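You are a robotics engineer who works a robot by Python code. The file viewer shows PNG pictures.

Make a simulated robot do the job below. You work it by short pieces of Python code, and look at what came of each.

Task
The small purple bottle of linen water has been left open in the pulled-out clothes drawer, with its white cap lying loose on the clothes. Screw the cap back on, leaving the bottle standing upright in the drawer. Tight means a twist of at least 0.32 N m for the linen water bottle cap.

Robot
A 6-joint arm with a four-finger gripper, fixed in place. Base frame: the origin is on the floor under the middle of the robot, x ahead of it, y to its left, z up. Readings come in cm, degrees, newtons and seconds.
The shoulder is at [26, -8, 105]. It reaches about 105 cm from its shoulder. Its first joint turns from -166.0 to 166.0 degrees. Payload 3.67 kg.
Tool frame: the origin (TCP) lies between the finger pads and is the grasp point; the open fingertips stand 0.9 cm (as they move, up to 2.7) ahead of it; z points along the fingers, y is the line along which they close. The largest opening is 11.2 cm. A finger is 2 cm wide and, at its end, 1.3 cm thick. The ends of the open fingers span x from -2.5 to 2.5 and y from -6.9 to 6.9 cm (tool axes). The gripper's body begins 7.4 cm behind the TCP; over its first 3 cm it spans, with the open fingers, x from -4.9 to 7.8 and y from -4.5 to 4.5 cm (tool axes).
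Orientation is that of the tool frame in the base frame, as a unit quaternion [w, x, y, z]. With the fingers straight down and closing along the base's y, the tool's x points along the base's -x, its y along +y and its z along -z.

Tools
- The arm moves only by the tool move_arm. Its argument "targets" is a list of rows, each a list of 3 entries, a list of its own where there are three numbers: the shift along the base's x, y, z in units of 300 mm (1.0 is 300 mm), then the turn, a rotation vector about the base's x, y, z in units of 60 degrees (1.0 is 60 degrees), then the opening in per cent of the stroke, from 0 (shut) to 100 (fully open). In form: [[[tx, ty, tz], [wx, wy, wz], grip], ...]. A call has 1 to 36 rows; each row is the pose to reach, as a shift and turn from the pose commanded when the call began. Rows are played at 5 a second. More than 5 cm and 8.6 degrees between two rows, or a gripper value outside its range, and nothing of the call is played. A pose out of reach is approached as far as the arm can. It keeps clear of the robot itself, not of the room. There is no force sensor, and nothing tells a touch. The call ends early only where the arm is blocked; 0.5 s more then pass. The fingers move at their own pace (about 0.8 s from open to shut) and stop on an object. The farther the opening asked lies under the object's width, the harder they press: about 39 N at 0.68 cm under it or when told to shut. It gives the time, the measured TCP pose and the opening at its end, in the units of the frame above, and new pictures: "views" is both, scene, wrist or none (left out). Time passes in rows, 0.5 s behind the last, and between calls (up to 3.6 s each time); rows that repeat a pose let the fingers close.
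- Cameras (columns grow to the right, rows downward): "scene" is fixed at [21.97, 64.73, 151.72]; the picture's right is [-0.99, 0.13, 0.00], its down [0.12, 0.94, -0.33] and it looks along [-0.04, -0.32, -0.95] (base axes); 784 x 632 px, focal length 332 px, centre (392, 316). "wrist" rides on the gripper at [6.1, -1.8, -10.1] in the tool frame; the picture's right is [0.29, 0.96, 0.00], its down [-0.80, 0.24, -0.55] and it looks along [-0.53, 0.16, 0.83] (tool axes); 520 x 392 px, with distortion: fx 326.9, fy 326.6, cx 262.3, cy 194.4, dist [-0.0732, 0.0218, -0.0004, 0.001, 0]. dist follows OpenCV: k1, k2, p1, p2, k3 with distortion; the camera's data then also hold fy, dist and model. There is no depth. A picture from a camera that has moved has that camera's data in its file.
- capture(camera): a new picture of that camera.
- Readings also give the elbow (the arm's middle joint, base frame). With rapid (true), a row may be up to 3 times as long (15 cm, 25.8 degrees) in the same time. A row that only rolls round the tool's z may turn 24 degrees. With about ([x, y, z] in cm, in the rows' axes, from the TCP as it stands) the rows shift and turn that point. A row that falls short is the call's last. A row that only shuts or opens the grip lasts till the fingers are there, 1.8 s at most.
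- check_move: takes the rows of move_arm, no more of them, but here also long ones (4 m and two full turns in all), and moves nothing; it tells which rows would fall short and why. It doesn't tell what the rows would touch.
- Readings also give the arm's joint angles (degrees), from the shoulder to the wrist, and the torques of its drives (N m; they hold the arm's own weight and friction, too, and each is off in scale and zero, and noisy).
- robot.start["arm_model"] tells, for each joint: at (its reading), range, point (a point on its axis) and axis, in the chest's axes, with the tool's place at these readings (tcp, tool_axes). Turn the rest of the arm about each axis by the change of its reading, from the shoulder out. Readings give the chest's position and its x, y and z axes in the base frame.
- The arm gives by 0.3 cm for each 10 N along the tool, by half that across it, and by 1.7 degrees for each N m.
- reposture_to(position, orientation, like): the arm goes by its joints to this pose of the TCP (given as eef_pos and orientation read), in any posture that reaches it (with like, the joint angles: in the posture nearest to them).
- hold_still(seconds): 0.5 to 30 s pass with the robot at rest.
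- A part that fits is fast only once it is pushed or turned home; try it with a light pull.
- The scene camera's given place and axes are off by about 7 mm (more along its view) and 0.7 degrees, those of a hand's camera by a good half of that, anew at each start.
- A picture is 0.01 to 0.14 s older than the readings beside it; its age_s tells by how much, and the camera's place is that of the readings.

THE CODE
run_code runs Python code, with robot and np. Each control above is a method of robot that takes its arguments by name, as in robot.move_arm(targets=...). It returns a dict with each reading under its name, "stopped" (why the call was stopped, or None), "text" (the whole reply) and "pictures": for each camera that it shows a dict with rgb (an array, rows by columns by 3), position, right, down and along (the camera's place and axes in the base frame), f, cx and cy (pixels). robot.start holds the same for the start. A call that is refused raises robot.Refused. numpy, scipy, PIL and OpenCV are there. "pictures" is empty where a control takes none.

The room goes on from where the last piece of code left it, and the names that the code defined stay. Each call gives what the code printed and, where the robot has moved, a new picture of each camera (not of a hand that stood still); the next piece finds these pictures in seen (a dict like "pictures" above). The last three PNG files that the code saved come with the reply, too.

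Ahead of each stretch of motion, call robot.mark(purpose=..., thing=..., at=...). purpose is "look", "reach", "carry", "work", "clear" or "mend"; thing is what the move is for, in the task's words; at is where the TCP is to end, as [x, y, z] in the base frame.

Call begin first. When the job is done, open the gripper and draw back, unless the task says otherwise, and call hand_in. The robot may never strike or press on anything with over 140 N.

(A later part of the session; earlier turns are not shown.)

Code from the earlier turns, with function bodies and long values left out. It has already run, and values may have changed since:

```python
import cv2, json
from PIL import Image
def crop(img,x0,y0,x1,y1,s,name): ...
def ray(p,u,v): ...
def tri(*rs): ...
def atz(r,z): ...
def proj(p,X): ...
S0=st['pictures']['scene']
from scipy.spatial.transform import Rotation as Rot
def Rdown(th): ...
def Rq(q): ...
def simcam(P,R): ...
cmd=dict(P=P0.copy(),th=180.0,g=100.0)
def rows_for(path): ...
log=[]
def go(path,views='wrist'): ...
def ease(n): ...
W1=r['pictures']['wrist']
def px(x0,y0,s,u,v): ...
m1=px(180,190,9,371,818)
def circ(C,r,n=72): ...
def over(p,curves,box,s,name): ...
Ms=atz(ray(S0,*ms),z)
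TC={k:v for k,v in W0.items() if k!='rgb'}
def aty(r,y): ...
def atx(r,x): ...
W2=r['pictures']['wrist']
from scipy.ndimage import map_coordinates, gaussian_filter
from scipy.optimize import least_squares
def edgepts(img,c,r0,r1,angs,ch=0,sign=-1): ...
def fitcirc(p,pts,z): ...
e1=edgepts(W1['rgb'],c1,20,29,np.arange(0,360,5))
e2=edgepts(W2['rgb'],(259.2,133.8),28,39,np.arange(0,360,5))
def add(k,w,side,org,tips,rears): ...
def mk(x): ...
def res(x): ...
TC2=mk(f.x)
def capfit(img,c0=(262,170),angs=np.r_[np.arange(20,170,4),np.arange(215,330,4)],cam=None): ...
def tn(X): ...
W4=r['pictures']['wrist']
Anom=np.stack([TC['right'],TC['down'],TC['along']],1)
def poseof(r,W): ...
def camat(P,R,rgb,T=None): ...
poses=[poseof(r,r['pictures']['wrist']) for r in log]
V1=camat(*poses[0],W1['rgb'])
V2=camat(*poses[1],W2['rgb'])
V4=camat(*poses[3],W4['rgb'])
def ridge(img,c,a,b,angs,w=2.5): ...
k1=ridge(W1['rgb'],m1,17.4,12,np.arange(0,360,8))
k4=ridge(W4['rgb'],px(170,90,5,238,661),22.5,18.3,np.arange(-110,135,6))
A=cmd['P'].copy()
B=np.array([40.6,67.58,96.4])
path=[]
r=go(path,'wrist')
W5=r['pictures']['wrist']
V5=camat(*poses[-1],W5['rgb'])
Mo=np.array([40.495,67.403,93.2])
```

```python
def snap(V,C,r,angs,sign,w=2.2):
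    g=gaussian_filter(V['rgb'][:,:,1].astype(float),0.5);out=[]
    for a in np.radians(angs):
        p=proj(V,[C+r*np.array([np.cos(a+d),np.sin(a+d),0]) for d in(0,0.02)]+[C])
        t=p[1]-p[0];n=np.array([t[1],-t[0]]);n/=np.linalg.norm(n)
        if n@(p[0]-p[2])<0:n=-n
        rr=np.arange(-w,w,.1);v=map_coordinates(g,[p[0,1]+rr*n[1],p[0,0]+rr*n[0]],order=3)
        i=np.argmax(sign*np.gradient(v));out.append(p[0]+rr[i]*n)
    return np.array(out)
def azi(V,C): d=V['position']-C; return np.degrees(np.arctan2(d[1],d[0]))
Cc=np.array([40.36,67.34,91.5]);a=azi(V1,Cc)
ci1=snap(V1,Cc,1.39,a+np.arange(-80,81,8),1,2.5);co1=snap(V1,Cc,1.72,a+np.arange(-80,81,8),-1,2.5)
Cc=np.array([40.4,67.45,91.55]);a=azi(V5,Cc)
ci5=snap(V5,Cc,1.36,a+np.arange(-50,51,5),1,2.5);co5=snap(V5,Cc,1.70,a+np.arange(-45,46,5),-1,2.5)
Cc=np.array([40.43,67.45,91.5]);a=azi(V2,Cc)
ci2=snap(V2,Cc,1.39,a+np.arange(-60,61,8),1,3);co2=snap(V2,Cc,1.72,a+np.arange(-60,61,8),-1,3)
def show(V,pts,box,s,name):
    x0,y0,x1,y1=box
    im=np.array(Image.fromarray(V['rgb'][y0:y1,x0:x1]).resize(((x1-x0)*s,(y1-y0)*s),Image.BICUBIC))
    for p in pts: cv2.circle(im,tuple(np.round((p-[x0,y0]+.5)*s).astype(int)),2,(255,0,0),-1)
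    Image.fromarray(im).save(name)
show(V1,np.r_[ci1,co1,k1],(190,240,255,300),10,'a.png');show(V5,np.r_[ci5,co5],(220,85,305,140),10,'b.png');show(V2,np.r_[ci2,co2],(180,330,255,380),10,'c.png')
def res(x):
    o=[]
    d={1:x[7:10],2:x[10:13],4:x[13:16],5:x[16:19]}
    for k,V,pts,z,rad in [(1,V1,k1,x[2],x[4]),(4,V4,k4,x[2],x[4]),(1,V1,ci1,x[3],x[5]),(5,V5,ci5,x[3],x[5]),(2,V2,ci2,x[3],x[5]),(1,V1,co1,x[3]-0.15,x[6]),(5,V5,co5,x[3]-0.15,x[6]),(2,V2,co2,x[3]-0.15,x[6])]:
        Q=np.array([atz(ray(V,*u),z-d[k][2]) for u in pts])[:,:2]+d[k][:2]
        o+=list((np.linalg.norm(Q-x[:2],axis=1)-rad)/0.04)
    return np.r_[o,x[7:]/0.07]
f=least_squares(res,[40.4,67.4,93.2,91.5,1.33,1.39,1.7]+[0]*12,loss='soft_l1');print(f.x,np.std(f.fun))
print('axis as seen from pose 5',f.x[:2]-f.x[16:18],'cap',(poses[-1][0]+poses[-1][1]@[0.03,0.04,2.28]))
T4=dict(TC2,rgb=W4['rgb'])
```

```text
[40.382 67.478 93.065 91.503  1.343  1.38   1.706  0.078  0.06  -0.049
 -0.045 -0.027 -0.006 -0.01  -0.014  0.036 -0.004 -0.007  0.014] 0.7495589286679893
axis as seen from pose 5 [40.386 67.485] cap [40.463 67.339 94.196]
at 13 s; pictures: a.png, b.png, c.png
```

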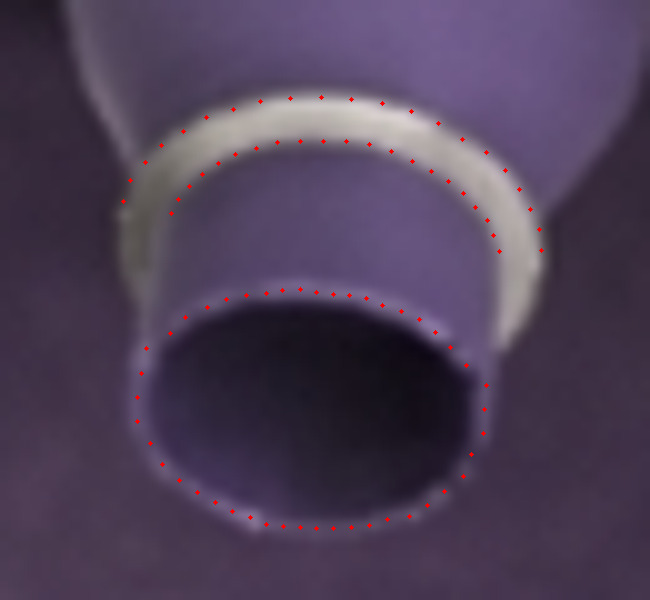

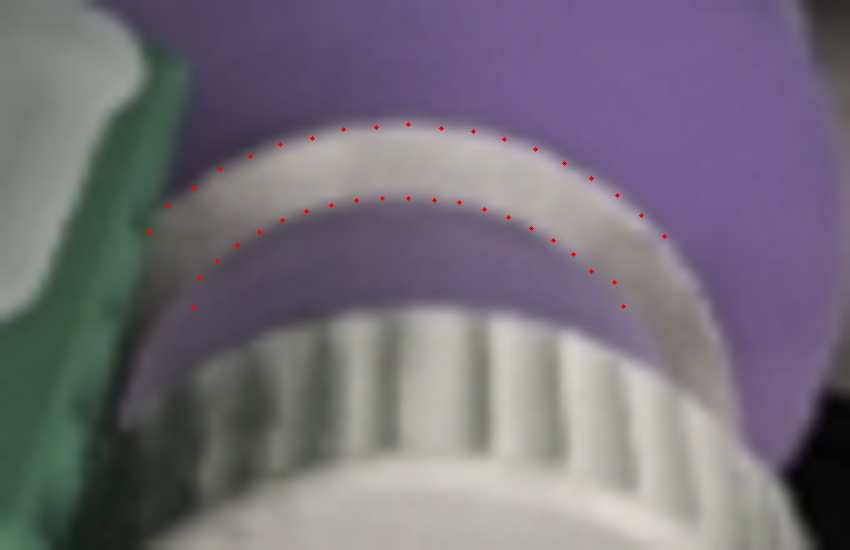

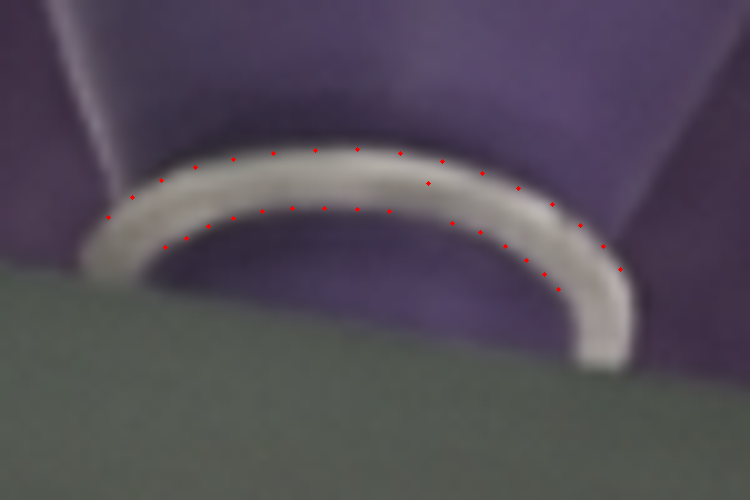

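```python
c=robot.capture(camera='wrist'); print({k:v for k,v in c.items() if k not in('pictures','text')})
tq=[robot.capture(camera='wrist').get('joint torques') for i in range(6)]; print(tq)
AX=np.array([40.6-0.077,67.58+0.146])
robot.mark(purpose="carry",thing="white cap",at=[40.4,67.5,94.25])
path=[([*AX,z],322,0) for z in (96.2,95.8,95.35,94.9,94.5,94.15)]
r=go(path,'wrist')
W6=r['pictures']['wrist']; poses.append(poseof(r,W6)); V6=camat(*poses[-1],W6['rgb']); print(poses[-1][0],poses[-1][1][:,2]*57.3)
Mo=np.array([40.386,67.485,93.065])
print(capfit(W6['rgb'])[:2])
over(V6,[circ(Mo-[0,0,1.56],1.38),circ(Mo-[0,0,1.71],1.706)],(190,30,340,220),6,'a.png')
```

```text
{'stopped': None, 'taken': ''}
[None, None, None, None, None, None]
t 14.5 stop None pos [40.39, 67.64, 94.8] cmd [40.523 67.726 94.15 ] th 321.93 z [ -0.254  -0.034 -57.299] w 3.24 
  q [-84.4, 60.7, 0.0, 40.7, 0.2, 78.7, -57.6] tq [2.16, -41.89, 1.7, -12.08, -0.94, -0.28, 0.04]
[40.359 67.566 94.889] [ -0.269   0.013 -57.299]
(array([0.102, 0.038, 0.601]), np.float64(0.020476855179296018))
at 15 s; pictures: scene, wrist, a.png
```

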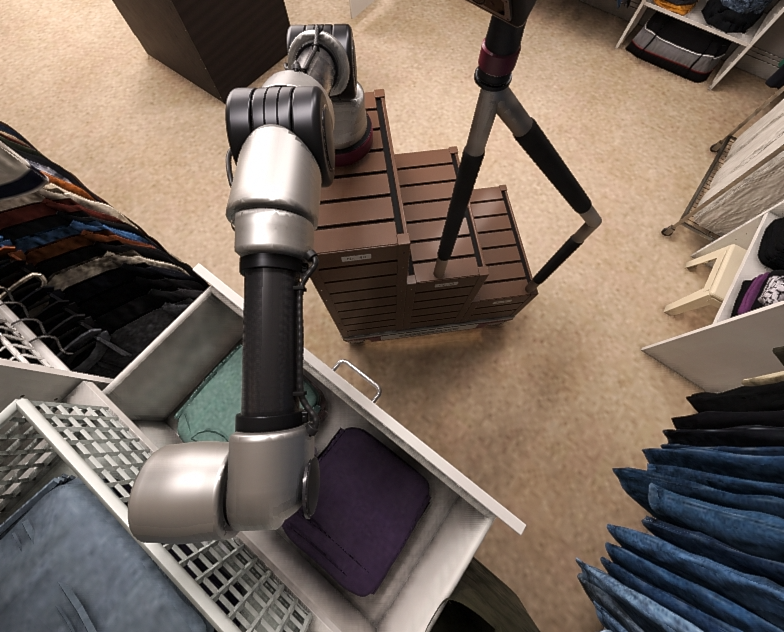

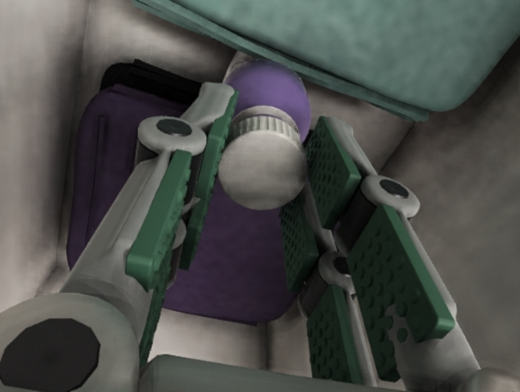

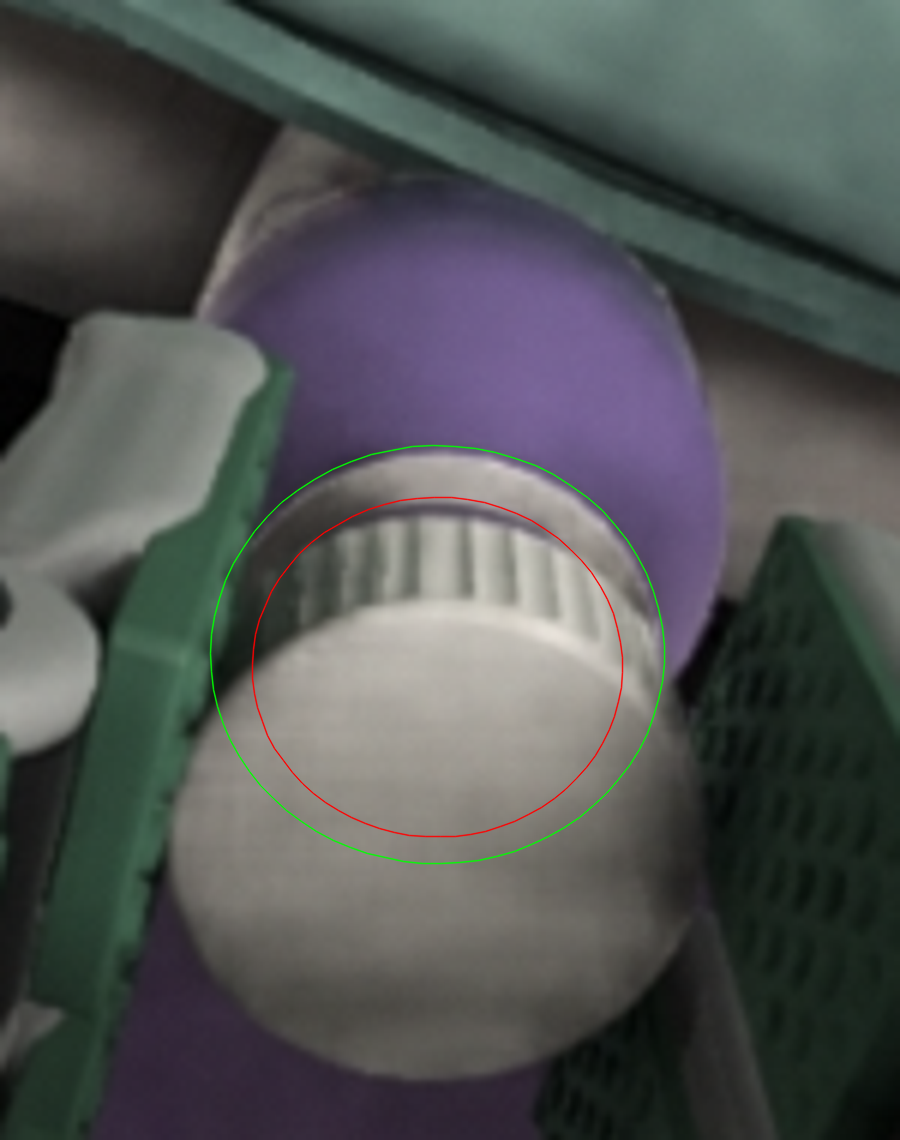

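```python
robot.mark(purpose="work",thing="white cap",at=[40.4,67.5,94.6])
path=[([*AX,94.15],322-220*s,0) for s in ease(16)]
print(np.diff([322]+[p[1] for p in path]))
r=go(path,'wrist')
def rec(r):
    W=r['pictures']['wrist']; poses.append(poseof(r,W)); V=camat(*poses[-1],W['rgb']); print(poses[-1][0],poses[-1][1][:,2]*57.3); return V
V7=rec(r)
print(capfit(V7['rgb'])[:2])
over(V7,[circ(Mo-[0,0,1.56],1.38),circ(Mo-[0,0,1.71],1.706)],(190,10,340,220),5,'a.png')
```

```text
[ -7.932 -10.005 -11.958 -13.715 -15.21  -16.384 -17.193 -17.605 -17.605
 -17.193 -16.384 -15.21  -13.715 -11.958 -10.005  -7.932]
t 18.1 stop None pos [40.22, 67.51, 94.31] cmd [40.523 67.726 94.15 ] th 102.18 z [ -0.25    0.055 -57.299] w 3.24 
  q [-84.5, 60.3, 0.0, 42.4, 0.1, 77.3, 162.4] tq [1.48, -56.9, 1.87, -18.15, -2.09, -0.15, 0.01]
[40.256 67.454 94.332] [ -0.153  -0.026 -57.3  ]
(array([0.086, 0.029, 0.54 ]), np.float64(0.03271057056761575))
at 18 s; pictures: scene, wrist, a.png
```

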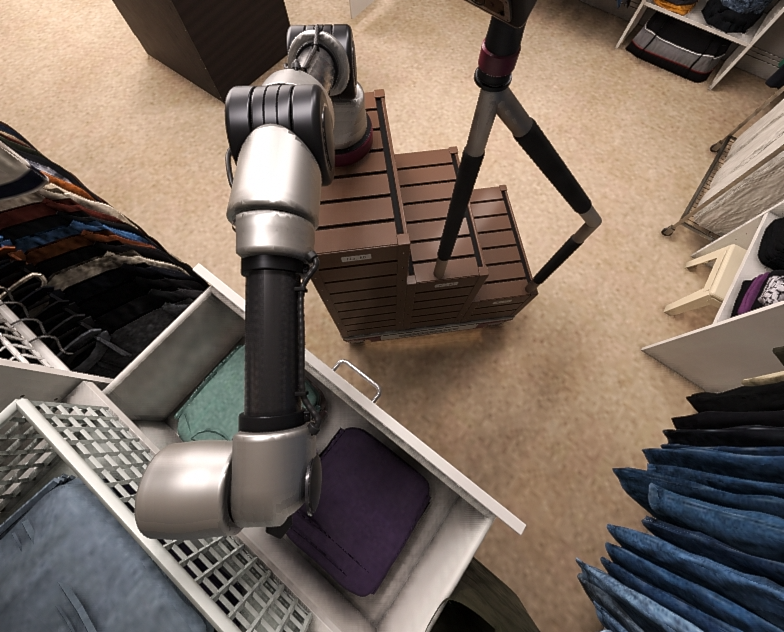

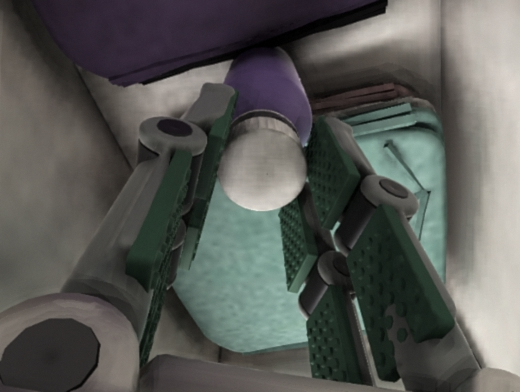

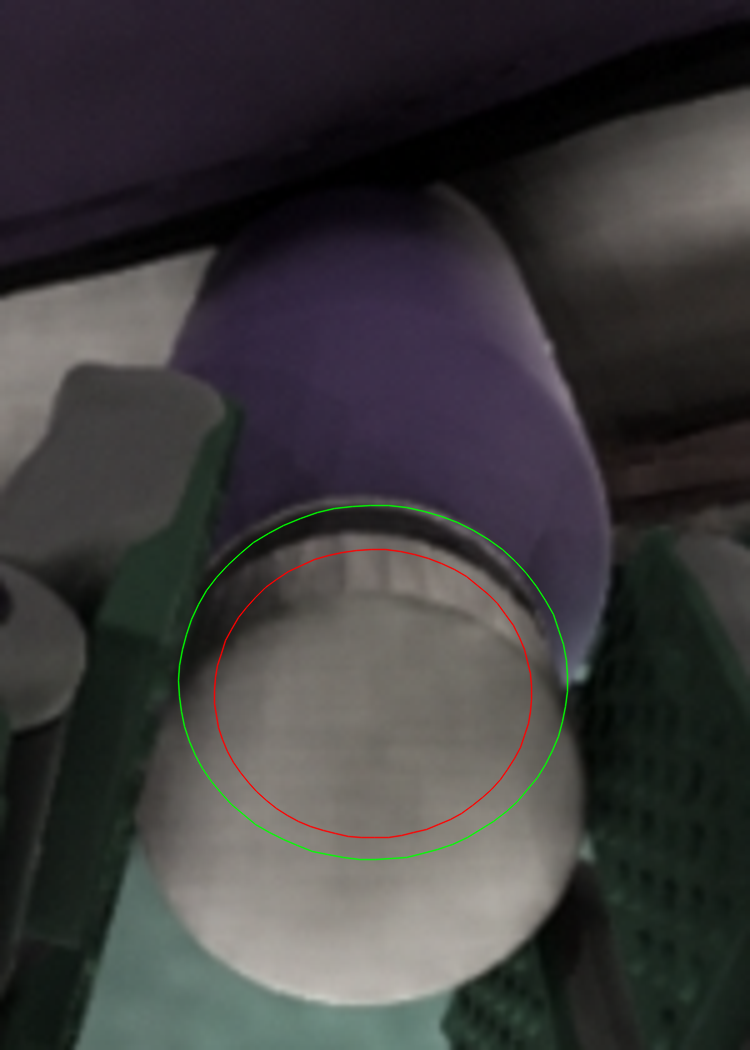

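```python
robot.mark(purpose="work",thing="white cap",at=[40.35,67.5,94.4])
path=[([*AX,94.15],102,45)]+[([*AX,94.15],102+220*s,45) for s in ease(13)]
r=go(path,'wrist')
V8=rec(r)
print(capfit(V8['rgb'])[:2])
over(V8,[circ(Mo-[0,0,1.56],1.38),circ(Mo-[0,0,1.71],1.706)],(190,30,340,220),6,'a.png')
crop(V8['rgb'],190,30,340,220,6,'b.png')
```

```text
t 21.8 stop None pos [40.42, 67.52, 94.27] cmd [40.523 67.726 94.15 ] th 322.19 z [ -0.037  -0.108 -57.3  ] w 5.04 
  q [-84.5, 60.4, 0.0, 42.1, -0.1, 77.4, -57.7] tq [0.76, -55.17, 1.75, -18.67, -1.84, -0.25, 0.13]
[40.487 67.519 94.292] [ -0.078  -0.111 -57.3  ]
(array([-0.143,  0.146,  0.888]), np.float64(0.0451769422643003))
at 22 s; pictures: scene, wrist, a.png, b.png
```

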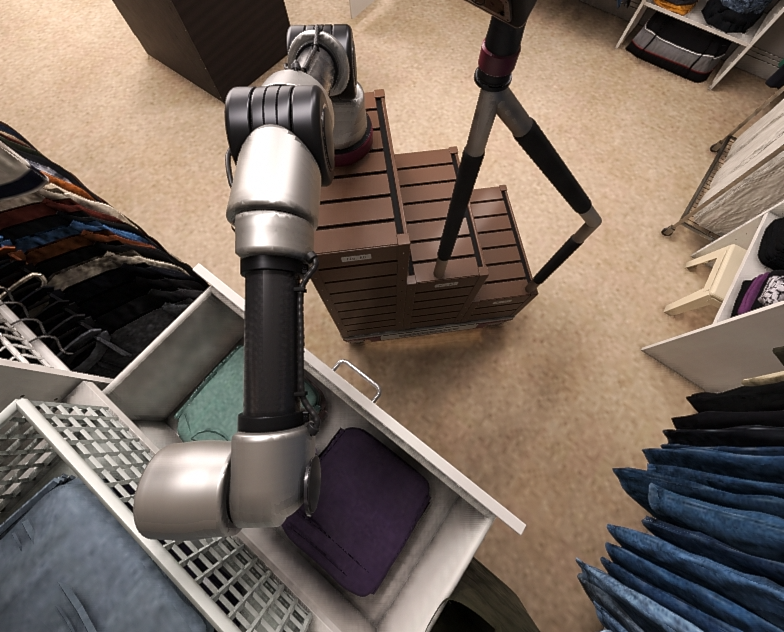

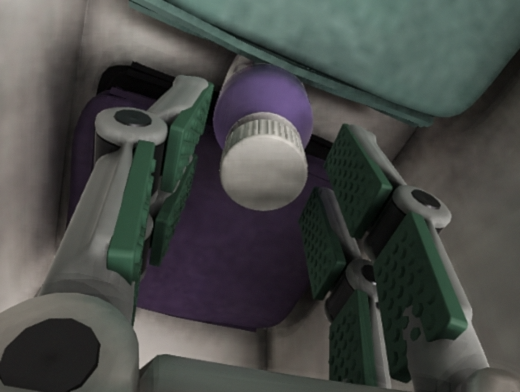

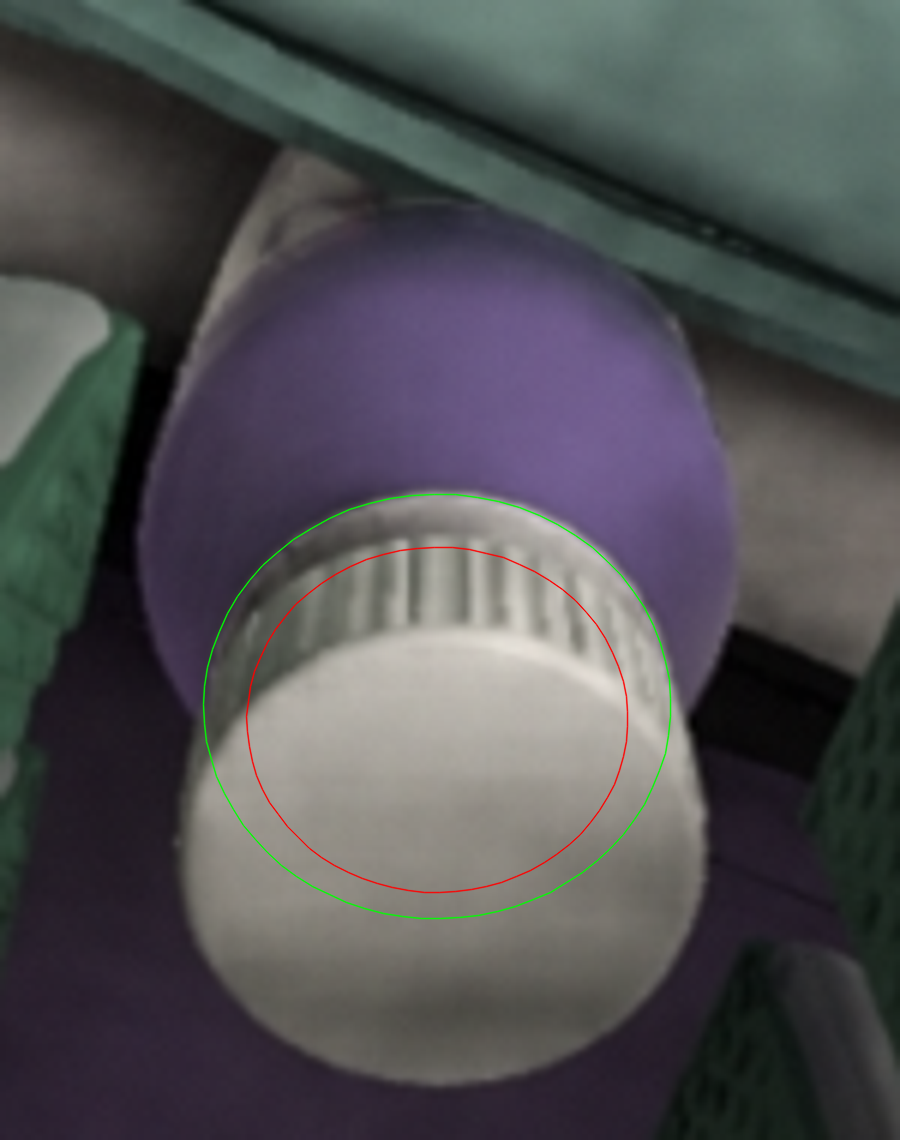

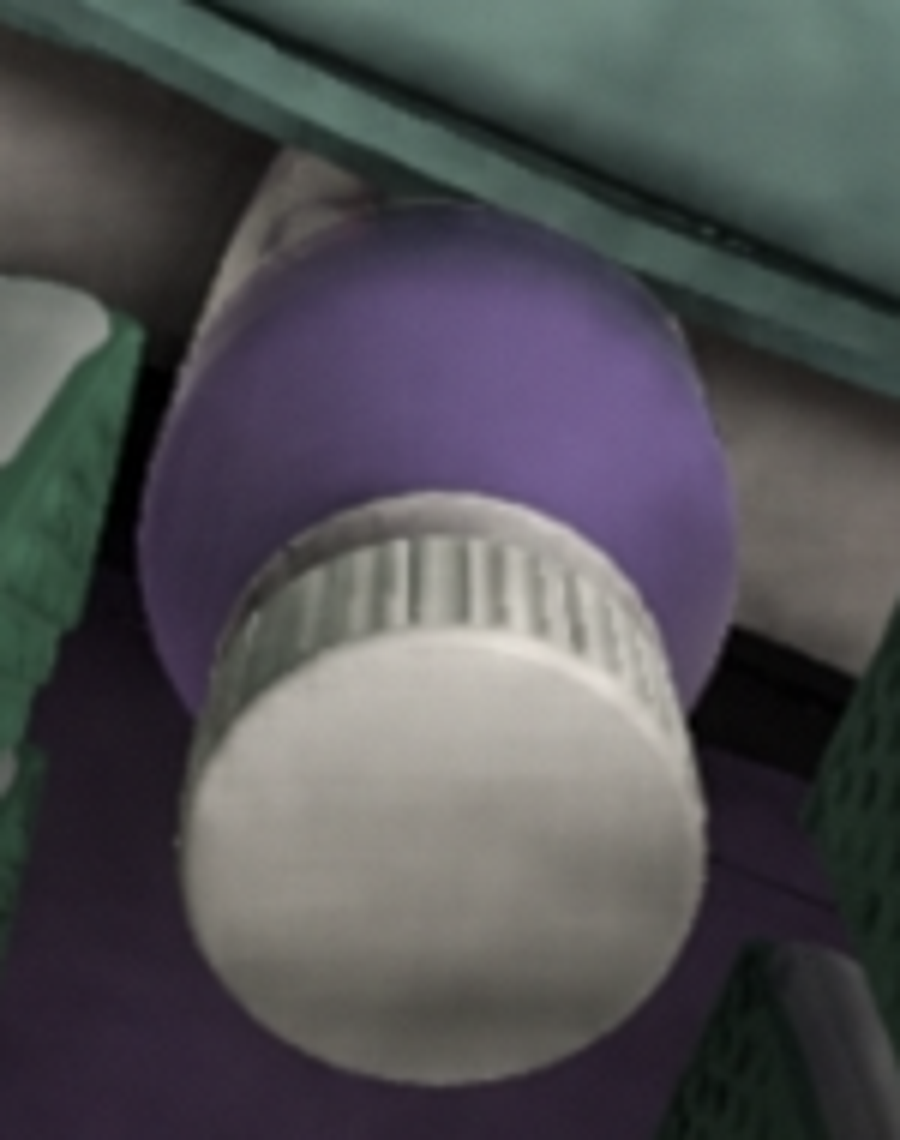

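```python
C8,sd,e8=capfit(V8['rgb'],(263.3,172.2),np.r_[np.arange(0,180,4),np.arange(215,330,4)]);print(C8,sd)
T8=dict(TC2,rgb=V8['rgb'])
def zedge(C,u,v,r=1.703):
    o,d=ray(TC2,u,v)
    a=d[0]**2+d[1]**2;b=2*((o[:2]-C[:2])@d[:2]);c=np.sum((o[:2]-C[:2])**2)-r*r
    t=(-b-np.sqrt(b*b-4*a*c))/(2*a);return o[2]+t*d[2]
def prof(V,u,v0,v1):
    return np.round(V['rgb'][v0:v1,u-3:u+4,1].astype(float).mean(1)).astype(int)
print(prof(V8,263,106,140))
print([zedge(C8,263,v) for v in (134.2,119.4,111.3)])
over(T8,[circ(C8,1.703),circ(C8+[0,0,1.6],1.703)],(200,90,330,220),7,'a.png')
```

```text
[-0.177  0.158  0.936] 0.02909453752568713
[ 78  78  77  75  72  86 140 155 148 137 129 119 114 135 152 150 149 149
 151 153 151 151 152 154 156 158 157 161 174 192 201 198 192 193]
[np.float64(0.932402551087625), np.float64(2.432909189435856), np.float64(3.40078610355104)]
at 22 s; pictures: a.png
```

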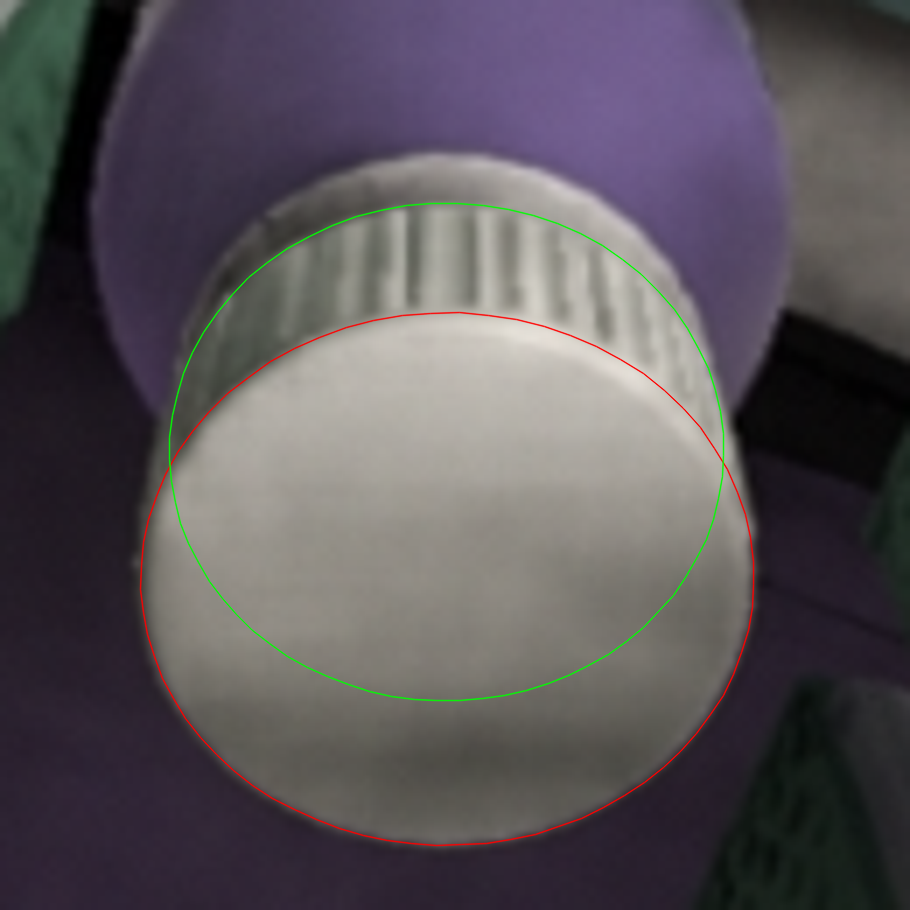

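```python
AX=AX+[-0.1,-0.02]
robot.mark(purpose="work",thing="white cap",at=[40.35,67.5,94.0])
path=[([*AX,94.1],322,45),([*AX,94.1],322,0),([*AX,93.75],318,0),([*AX,93.4],310,0)]+[([*AX,93.4],310-98*s,0) for s in np.array([.12,.26,.41,.56,.70,.82,.92,1])]
r=go(path,'wrist')
V9=rec(r)
print(capfit(V9['rgb'])[:2])
crop(V9['rgb'],180,0,350,220,5,'a.png')
```

```text
t 25.2 stop None pos [40.31, 67.51, 94.08] cmd [40.423 67.706 93.4  ] th 212.41 z [ -0.11   -0.032 -57.3  ] w 3.18 
  q [-84.5, 60.7, 0.0, 42.0, 0.0, 77.3, 52.1] tq [1.71, -42.92, 1.82, -13.0, -0.88, -0.3, 0.06]
[40.261 67.512 94.151] [ -0.026   0.039 -57.3  ]
(array([-0.047, -0.01 ,  0.748]), np.float64(0.10350771860380066))
at 25 s; pictures: scene, wrist, a.png
```

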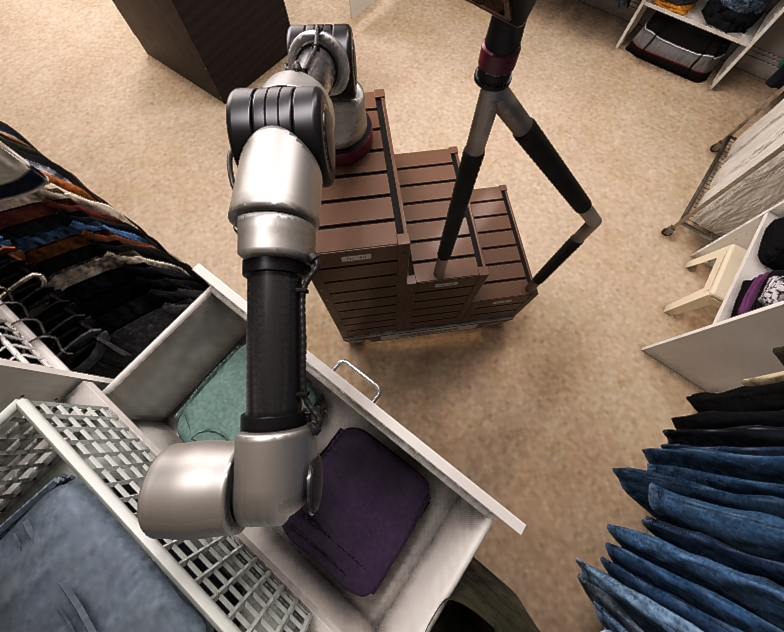

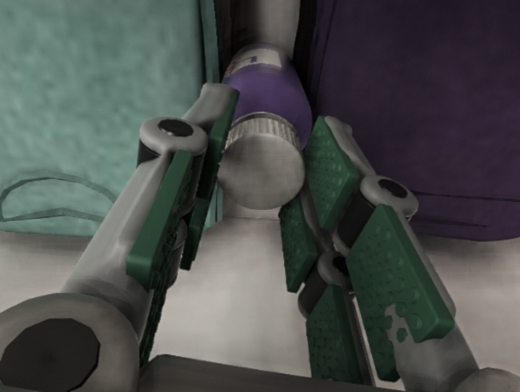

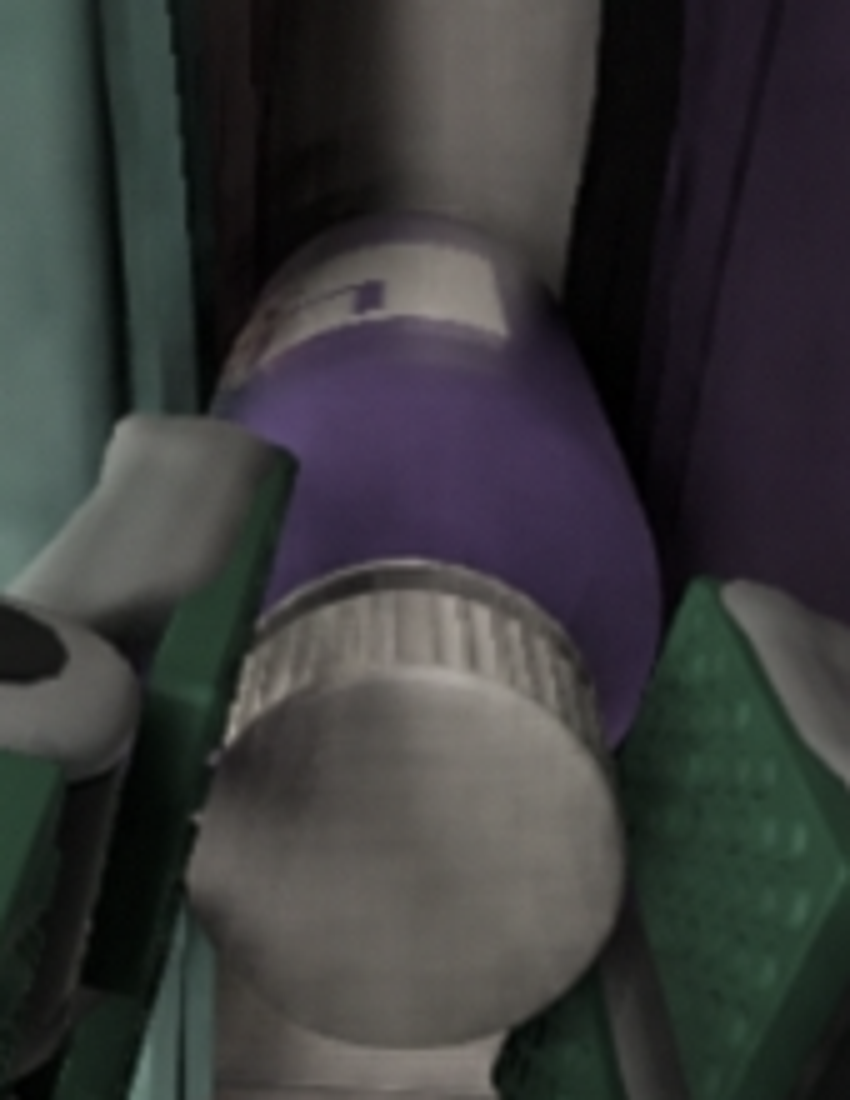

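```python
def labaz(V,u,v,C=(40.33,67.5),r=2.68):
    o,d=ray(V,u,v);C=np.array(C)
    a=d[0]**2+d[1]**2;b=2*((o[:2]-C)@d[:2]);c=np.sum((o[:2]-C)**2)-r*r
    t=(-b-np.sqrt(b*b-4*a*c))/(2*a);X=o+t*d
    return round(np.degrees(np.arctan2(X[1]-C[1],X[0]-C[0]))%360,1),round(X[2],1)
print('start',labaz(S0,*px(268,436,18,705,235),C=Ms[:2]),labaz(S0,*px(268,436,18,790,210),C=Ms[:2]))
print('now',labaz(V9,*px(180,0,5,508,337)),labaz(V9,*px(180,0,5,490,262)))
path=[([*AX,93.4-0.3*s],212-60*s,0) for s in np.array([.12,.28,.46,.64,.80,.92,1])]
r=go(path,'wrist')
V10=rec(r)
print(capfit(V10['rgb'])[:2])
crop(V10['rgb'],180,0,350,220,5,'a.png')
```

```text
start (np.float64(211.2), np.float64(86.8)) (np.float64(213.0), np.float64(82.9))
now (np.float64(205.1), np.float64(86.4)) (np.float64(205.4), np.float64(82.1))
t 27.0 stop None pos [40.31, 67.57, 93.99] cmd [40.423 67.706 93.1  ] th 152.12 z [  0.139   0.084 -57.3  ] w 3.18 
  q [-84.5, 60.5, 0.0, 42.5, -0.1, 76.9, 112.4] tq [2.15, -37.9, 1.59, -10.8, -0.5, -0.18, 0.08]
[40.299 67.498 94.017] [  0.141   0.07  -57.3  ]
(array([ 0.175, -0.081,  0.42 ]), np.float64(0.08471325622627193))
at 27 s; pictures: scene, wrist, a.png
```

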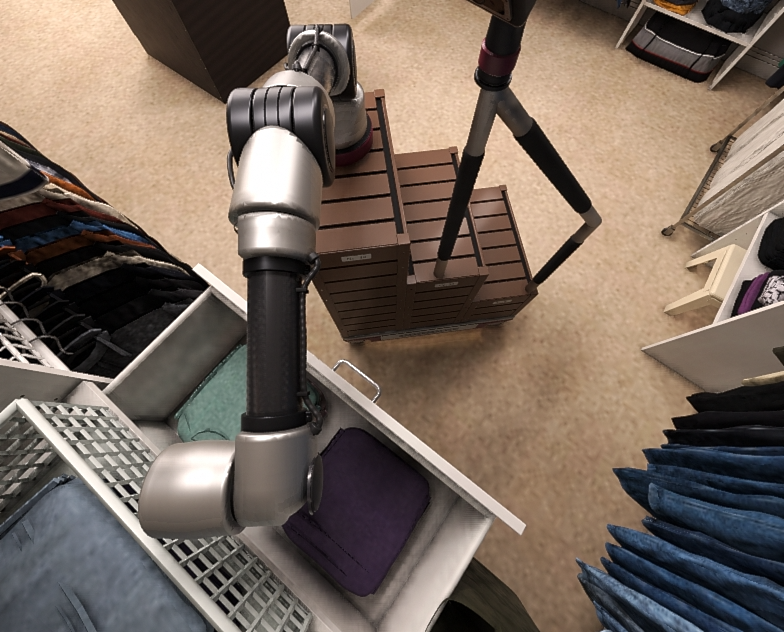

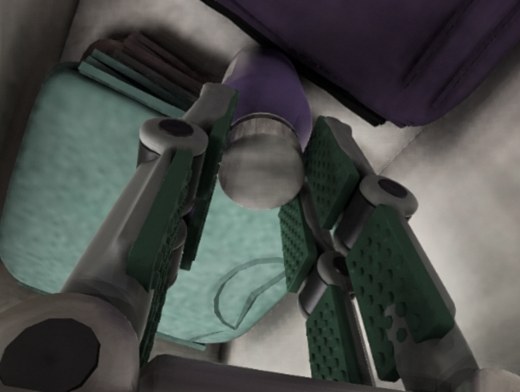

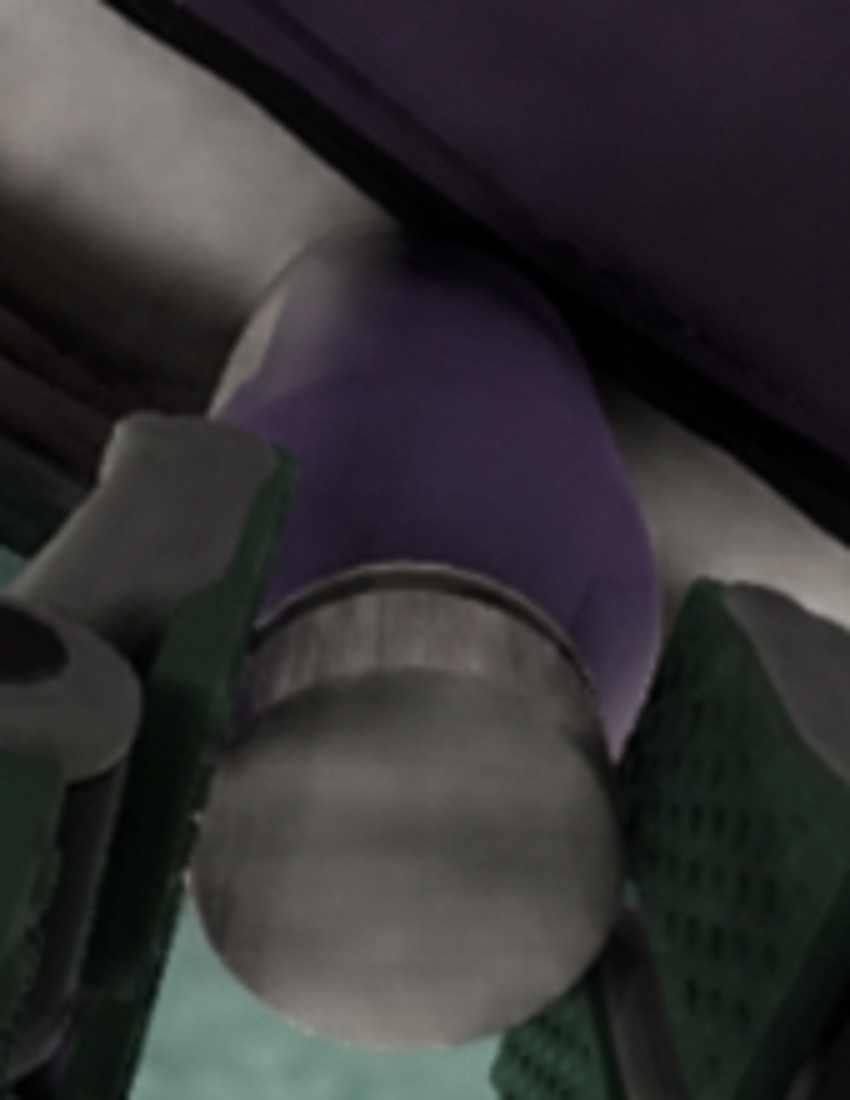

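```python
print('now',labaz(V10,*px(180,0,5,263,368)),labaz(V10,*px(180,0,5,284,290)))
path=[([*AX,93.1-0.08*s],152-52*s,0) for s in np.array([.14,.33,.54,.74,.90,1])]
r=go(path,'wrist')
V11=rec(r)
crop(V11['rgb'],180,0,350,220,5,'a.png')
for V in (V7,V9,V10,V11): print(prof(V,262,106,140))
```

```text
now (np.float64(202.9), np.float64(86.8)) (np.float64(204.9), np.float64(82.4))
t 28.5 stop None pos [40.29, 67.6, 93.94] cmd [40.423 67.706 93.02 ] th 100.23 z [  0.088  -0.074 -57.3  ] w 3.18 
  q [-84.6, 60.7, 0.0, 42.3, -0.1, 77.0, 164.4] tq [1.45, -36.34, 1.92, -10.29, -0.31, -0.6, 0.11]
[40.275 67.562 93.979] [  0.111  -0.119 -57.3  ]
[ 39  38  41  64  78  44  28  28  28  29  56  97 107 107 107 107 108 107
 108 108 108 105  98  98 103 106 107 109 109 108 109 109 110 111]
[ 46  45  46  45  44  70 122  83  59  63  63  71 106 117 117 117 117 119
 120 122 122 123 123 124 123 122 126 139 147 143 129 121 117 111]
[29 28 28 28 27 30 59 84 50 35 35 42 68 74 72 73 75 78 82 82 82 85 87 90
 92 93 94 78 67 63 61 61 61 61]
[ 41  41  41  40  38  35  56 106  64  30  26  43  91 106 103 102 102 101
 100  97 100 101 102 102 101 102 103  97 100 110 121 124 123 122]
at 28 s; pictures: scene, wrist, a.png
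```

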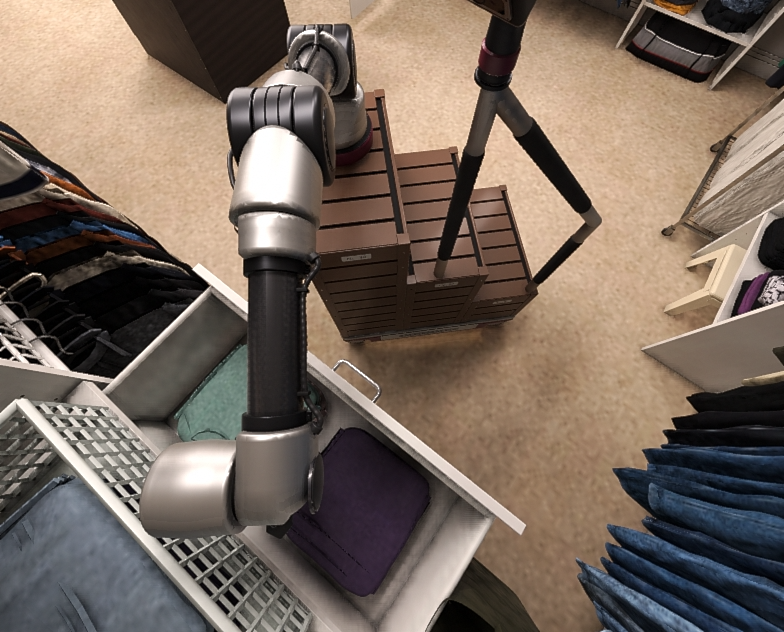

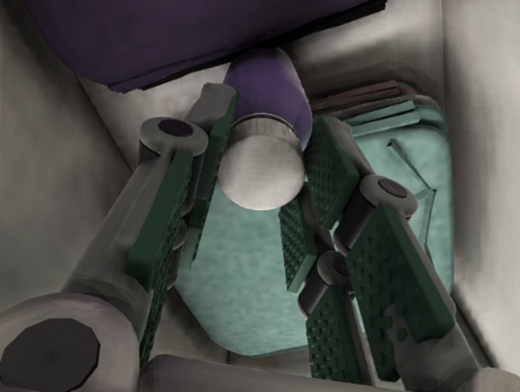

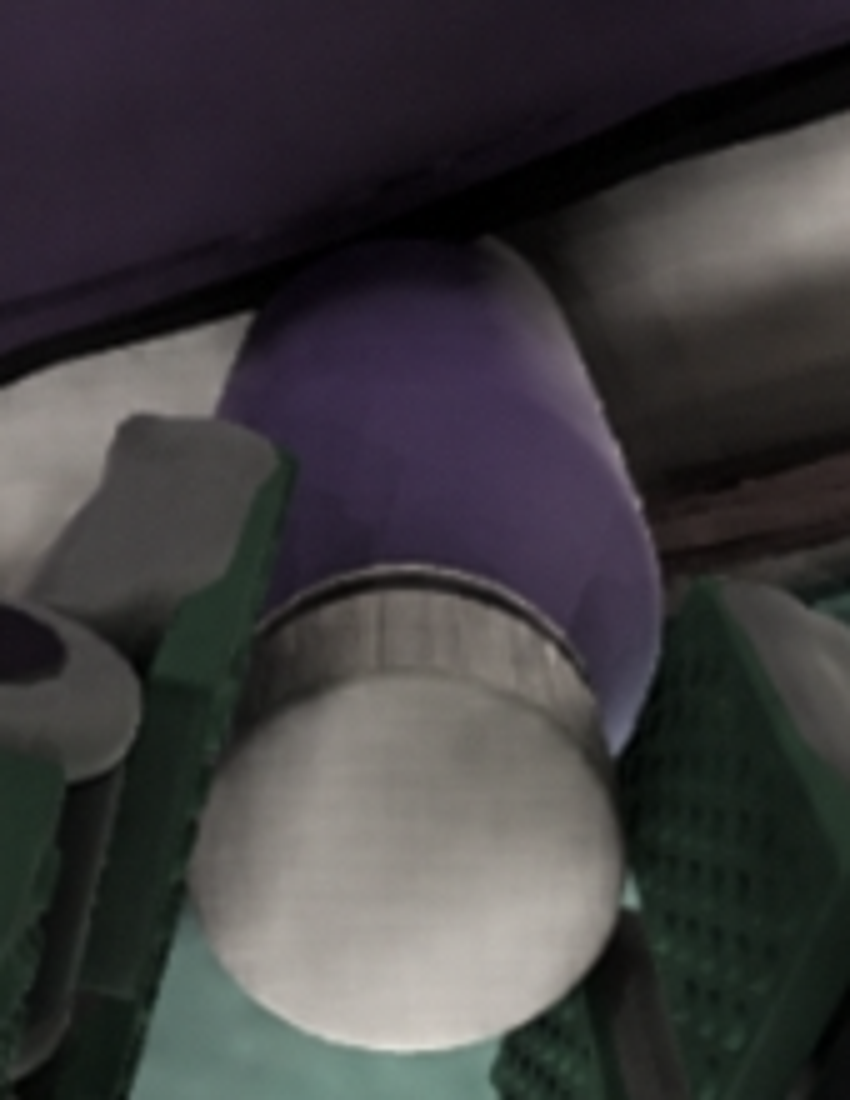

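```python
robot.mark(purpose="work",thing="white cap",at=[40.35,67.5,94.0])
path=[([*AX,93.45],100,0),([*AX,93.85],100,0),([*AX,93.85],100,45)]+[([*AX,93.85],100+222*s,45) for s in ease(13)]
r=go(path,'wrist')
V12=rec(r)
print(capfit(V12['rgb'],(263,172),np.r_[np.arange(0,180,4),np.arange(215,330,4)])[:2])
crop(V12['rgb'],190,30,340,220,6,'b.png')
print(prof(V8,263,106,140));print(prof(V12,263,106,140))
```

```text
t 32.4 stop None pos [40.2, 67.58, 93.97] cmd [40.423 67.706 93.85 ] th 322.19 z [ -0.291  -0.143 -57.299] w 5.08 
  q [-84.5, 60.6, 0.0, 42.2, 0.1, 77.3, -57.7] tq [1.54, -55.98, 2.01, -19.01, -1.97, 0.02, 0.15]
[40.324 67.508 94.001] [ -0.272  -0.161 -57.299]
(array([-0.214,  0.091,  0.854]), np.float64(0.04284368544533658))
[ 78  78  77  75  72  86 140 155 148 137 129 119 114 135 152 150 149 149
 151 153 151 151 152 154 156 158 157 161 174 192 201 198 192 193]
[ 78  77  77  76  75  74  72  69  75 111 144 133 128 128 134 151 152 152
 150 148 147 146 146 144 142 140 140 137 139 153 177 190 196 190]
at 32 s; pictures: scene, wrist, b.png
```

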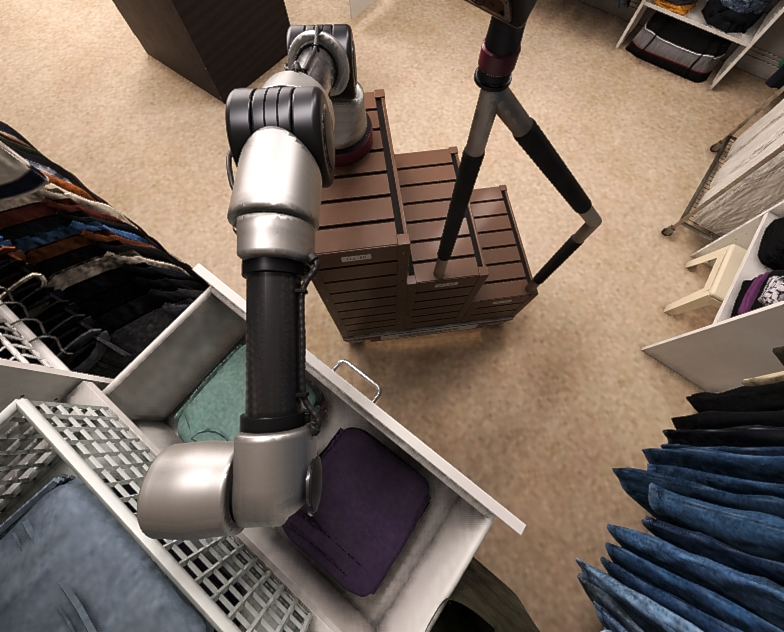

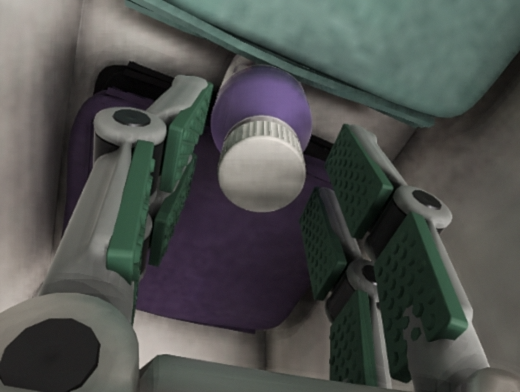

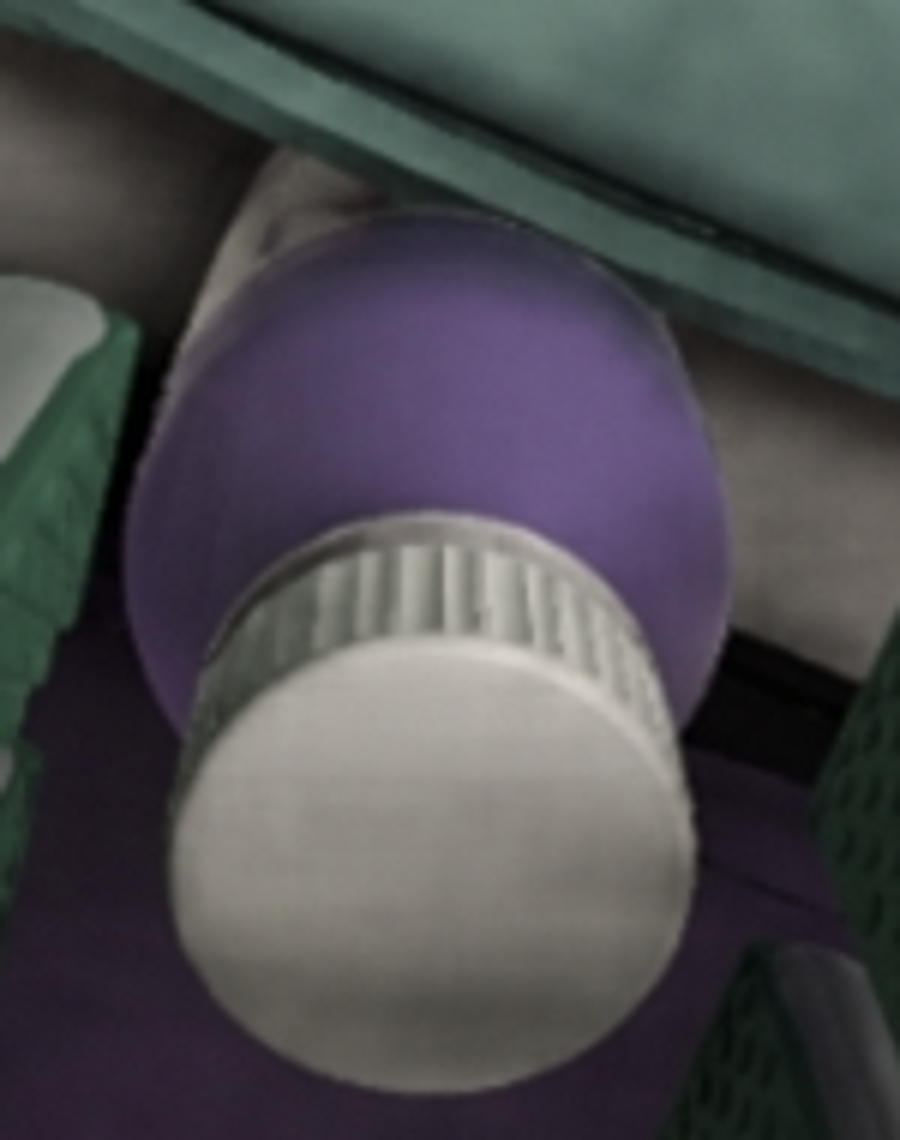

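```python
AX=AX+[-0.03,0.03]
robot.mark(purpose="work",thing="white cap",at=[40.3,67.5,93.8])
path=[([*AX,93.85],322,0),([*AX,93.4],318,0),([*AX,92.95],310,0)]+[([*AX,92.95-0.1*s],310-88*s,0) for s in np.array([.12,.26,.41,.56,.70,.82,.92,1])]
r=go(path,'wrist')
V13=rec(r)
crop(V13['rgb'],180,0,350,220,5,'a.png')
print(prof(V13,262,106,140))
```

```text
t 35.6 stop None pos [40.35, 67.69, 94.03] cmd [40.393 67.736 92.85 ] th 222.45 z [ -0.083   0.214 -57.3  ] w 3.17 
  q [-84.5, 60.8, 0.0, 42.0, 0.1, 77.0, 42.0] tq [2.15, -33.87, 2.0, -7.77, -0.18, -0.08, 0.23]
[40.331 67.638 93.996] [ -0.087   0.183 -57.3  ]
[ 61  60  59  57  57  55  54  55  79 117 102  91  91 108 132 133 132 133
 135 137 137 137 136 136 138 139 139 144 153 165 168 156 140 138]
at 36 s; pictures: scene, wrist, a.png
```

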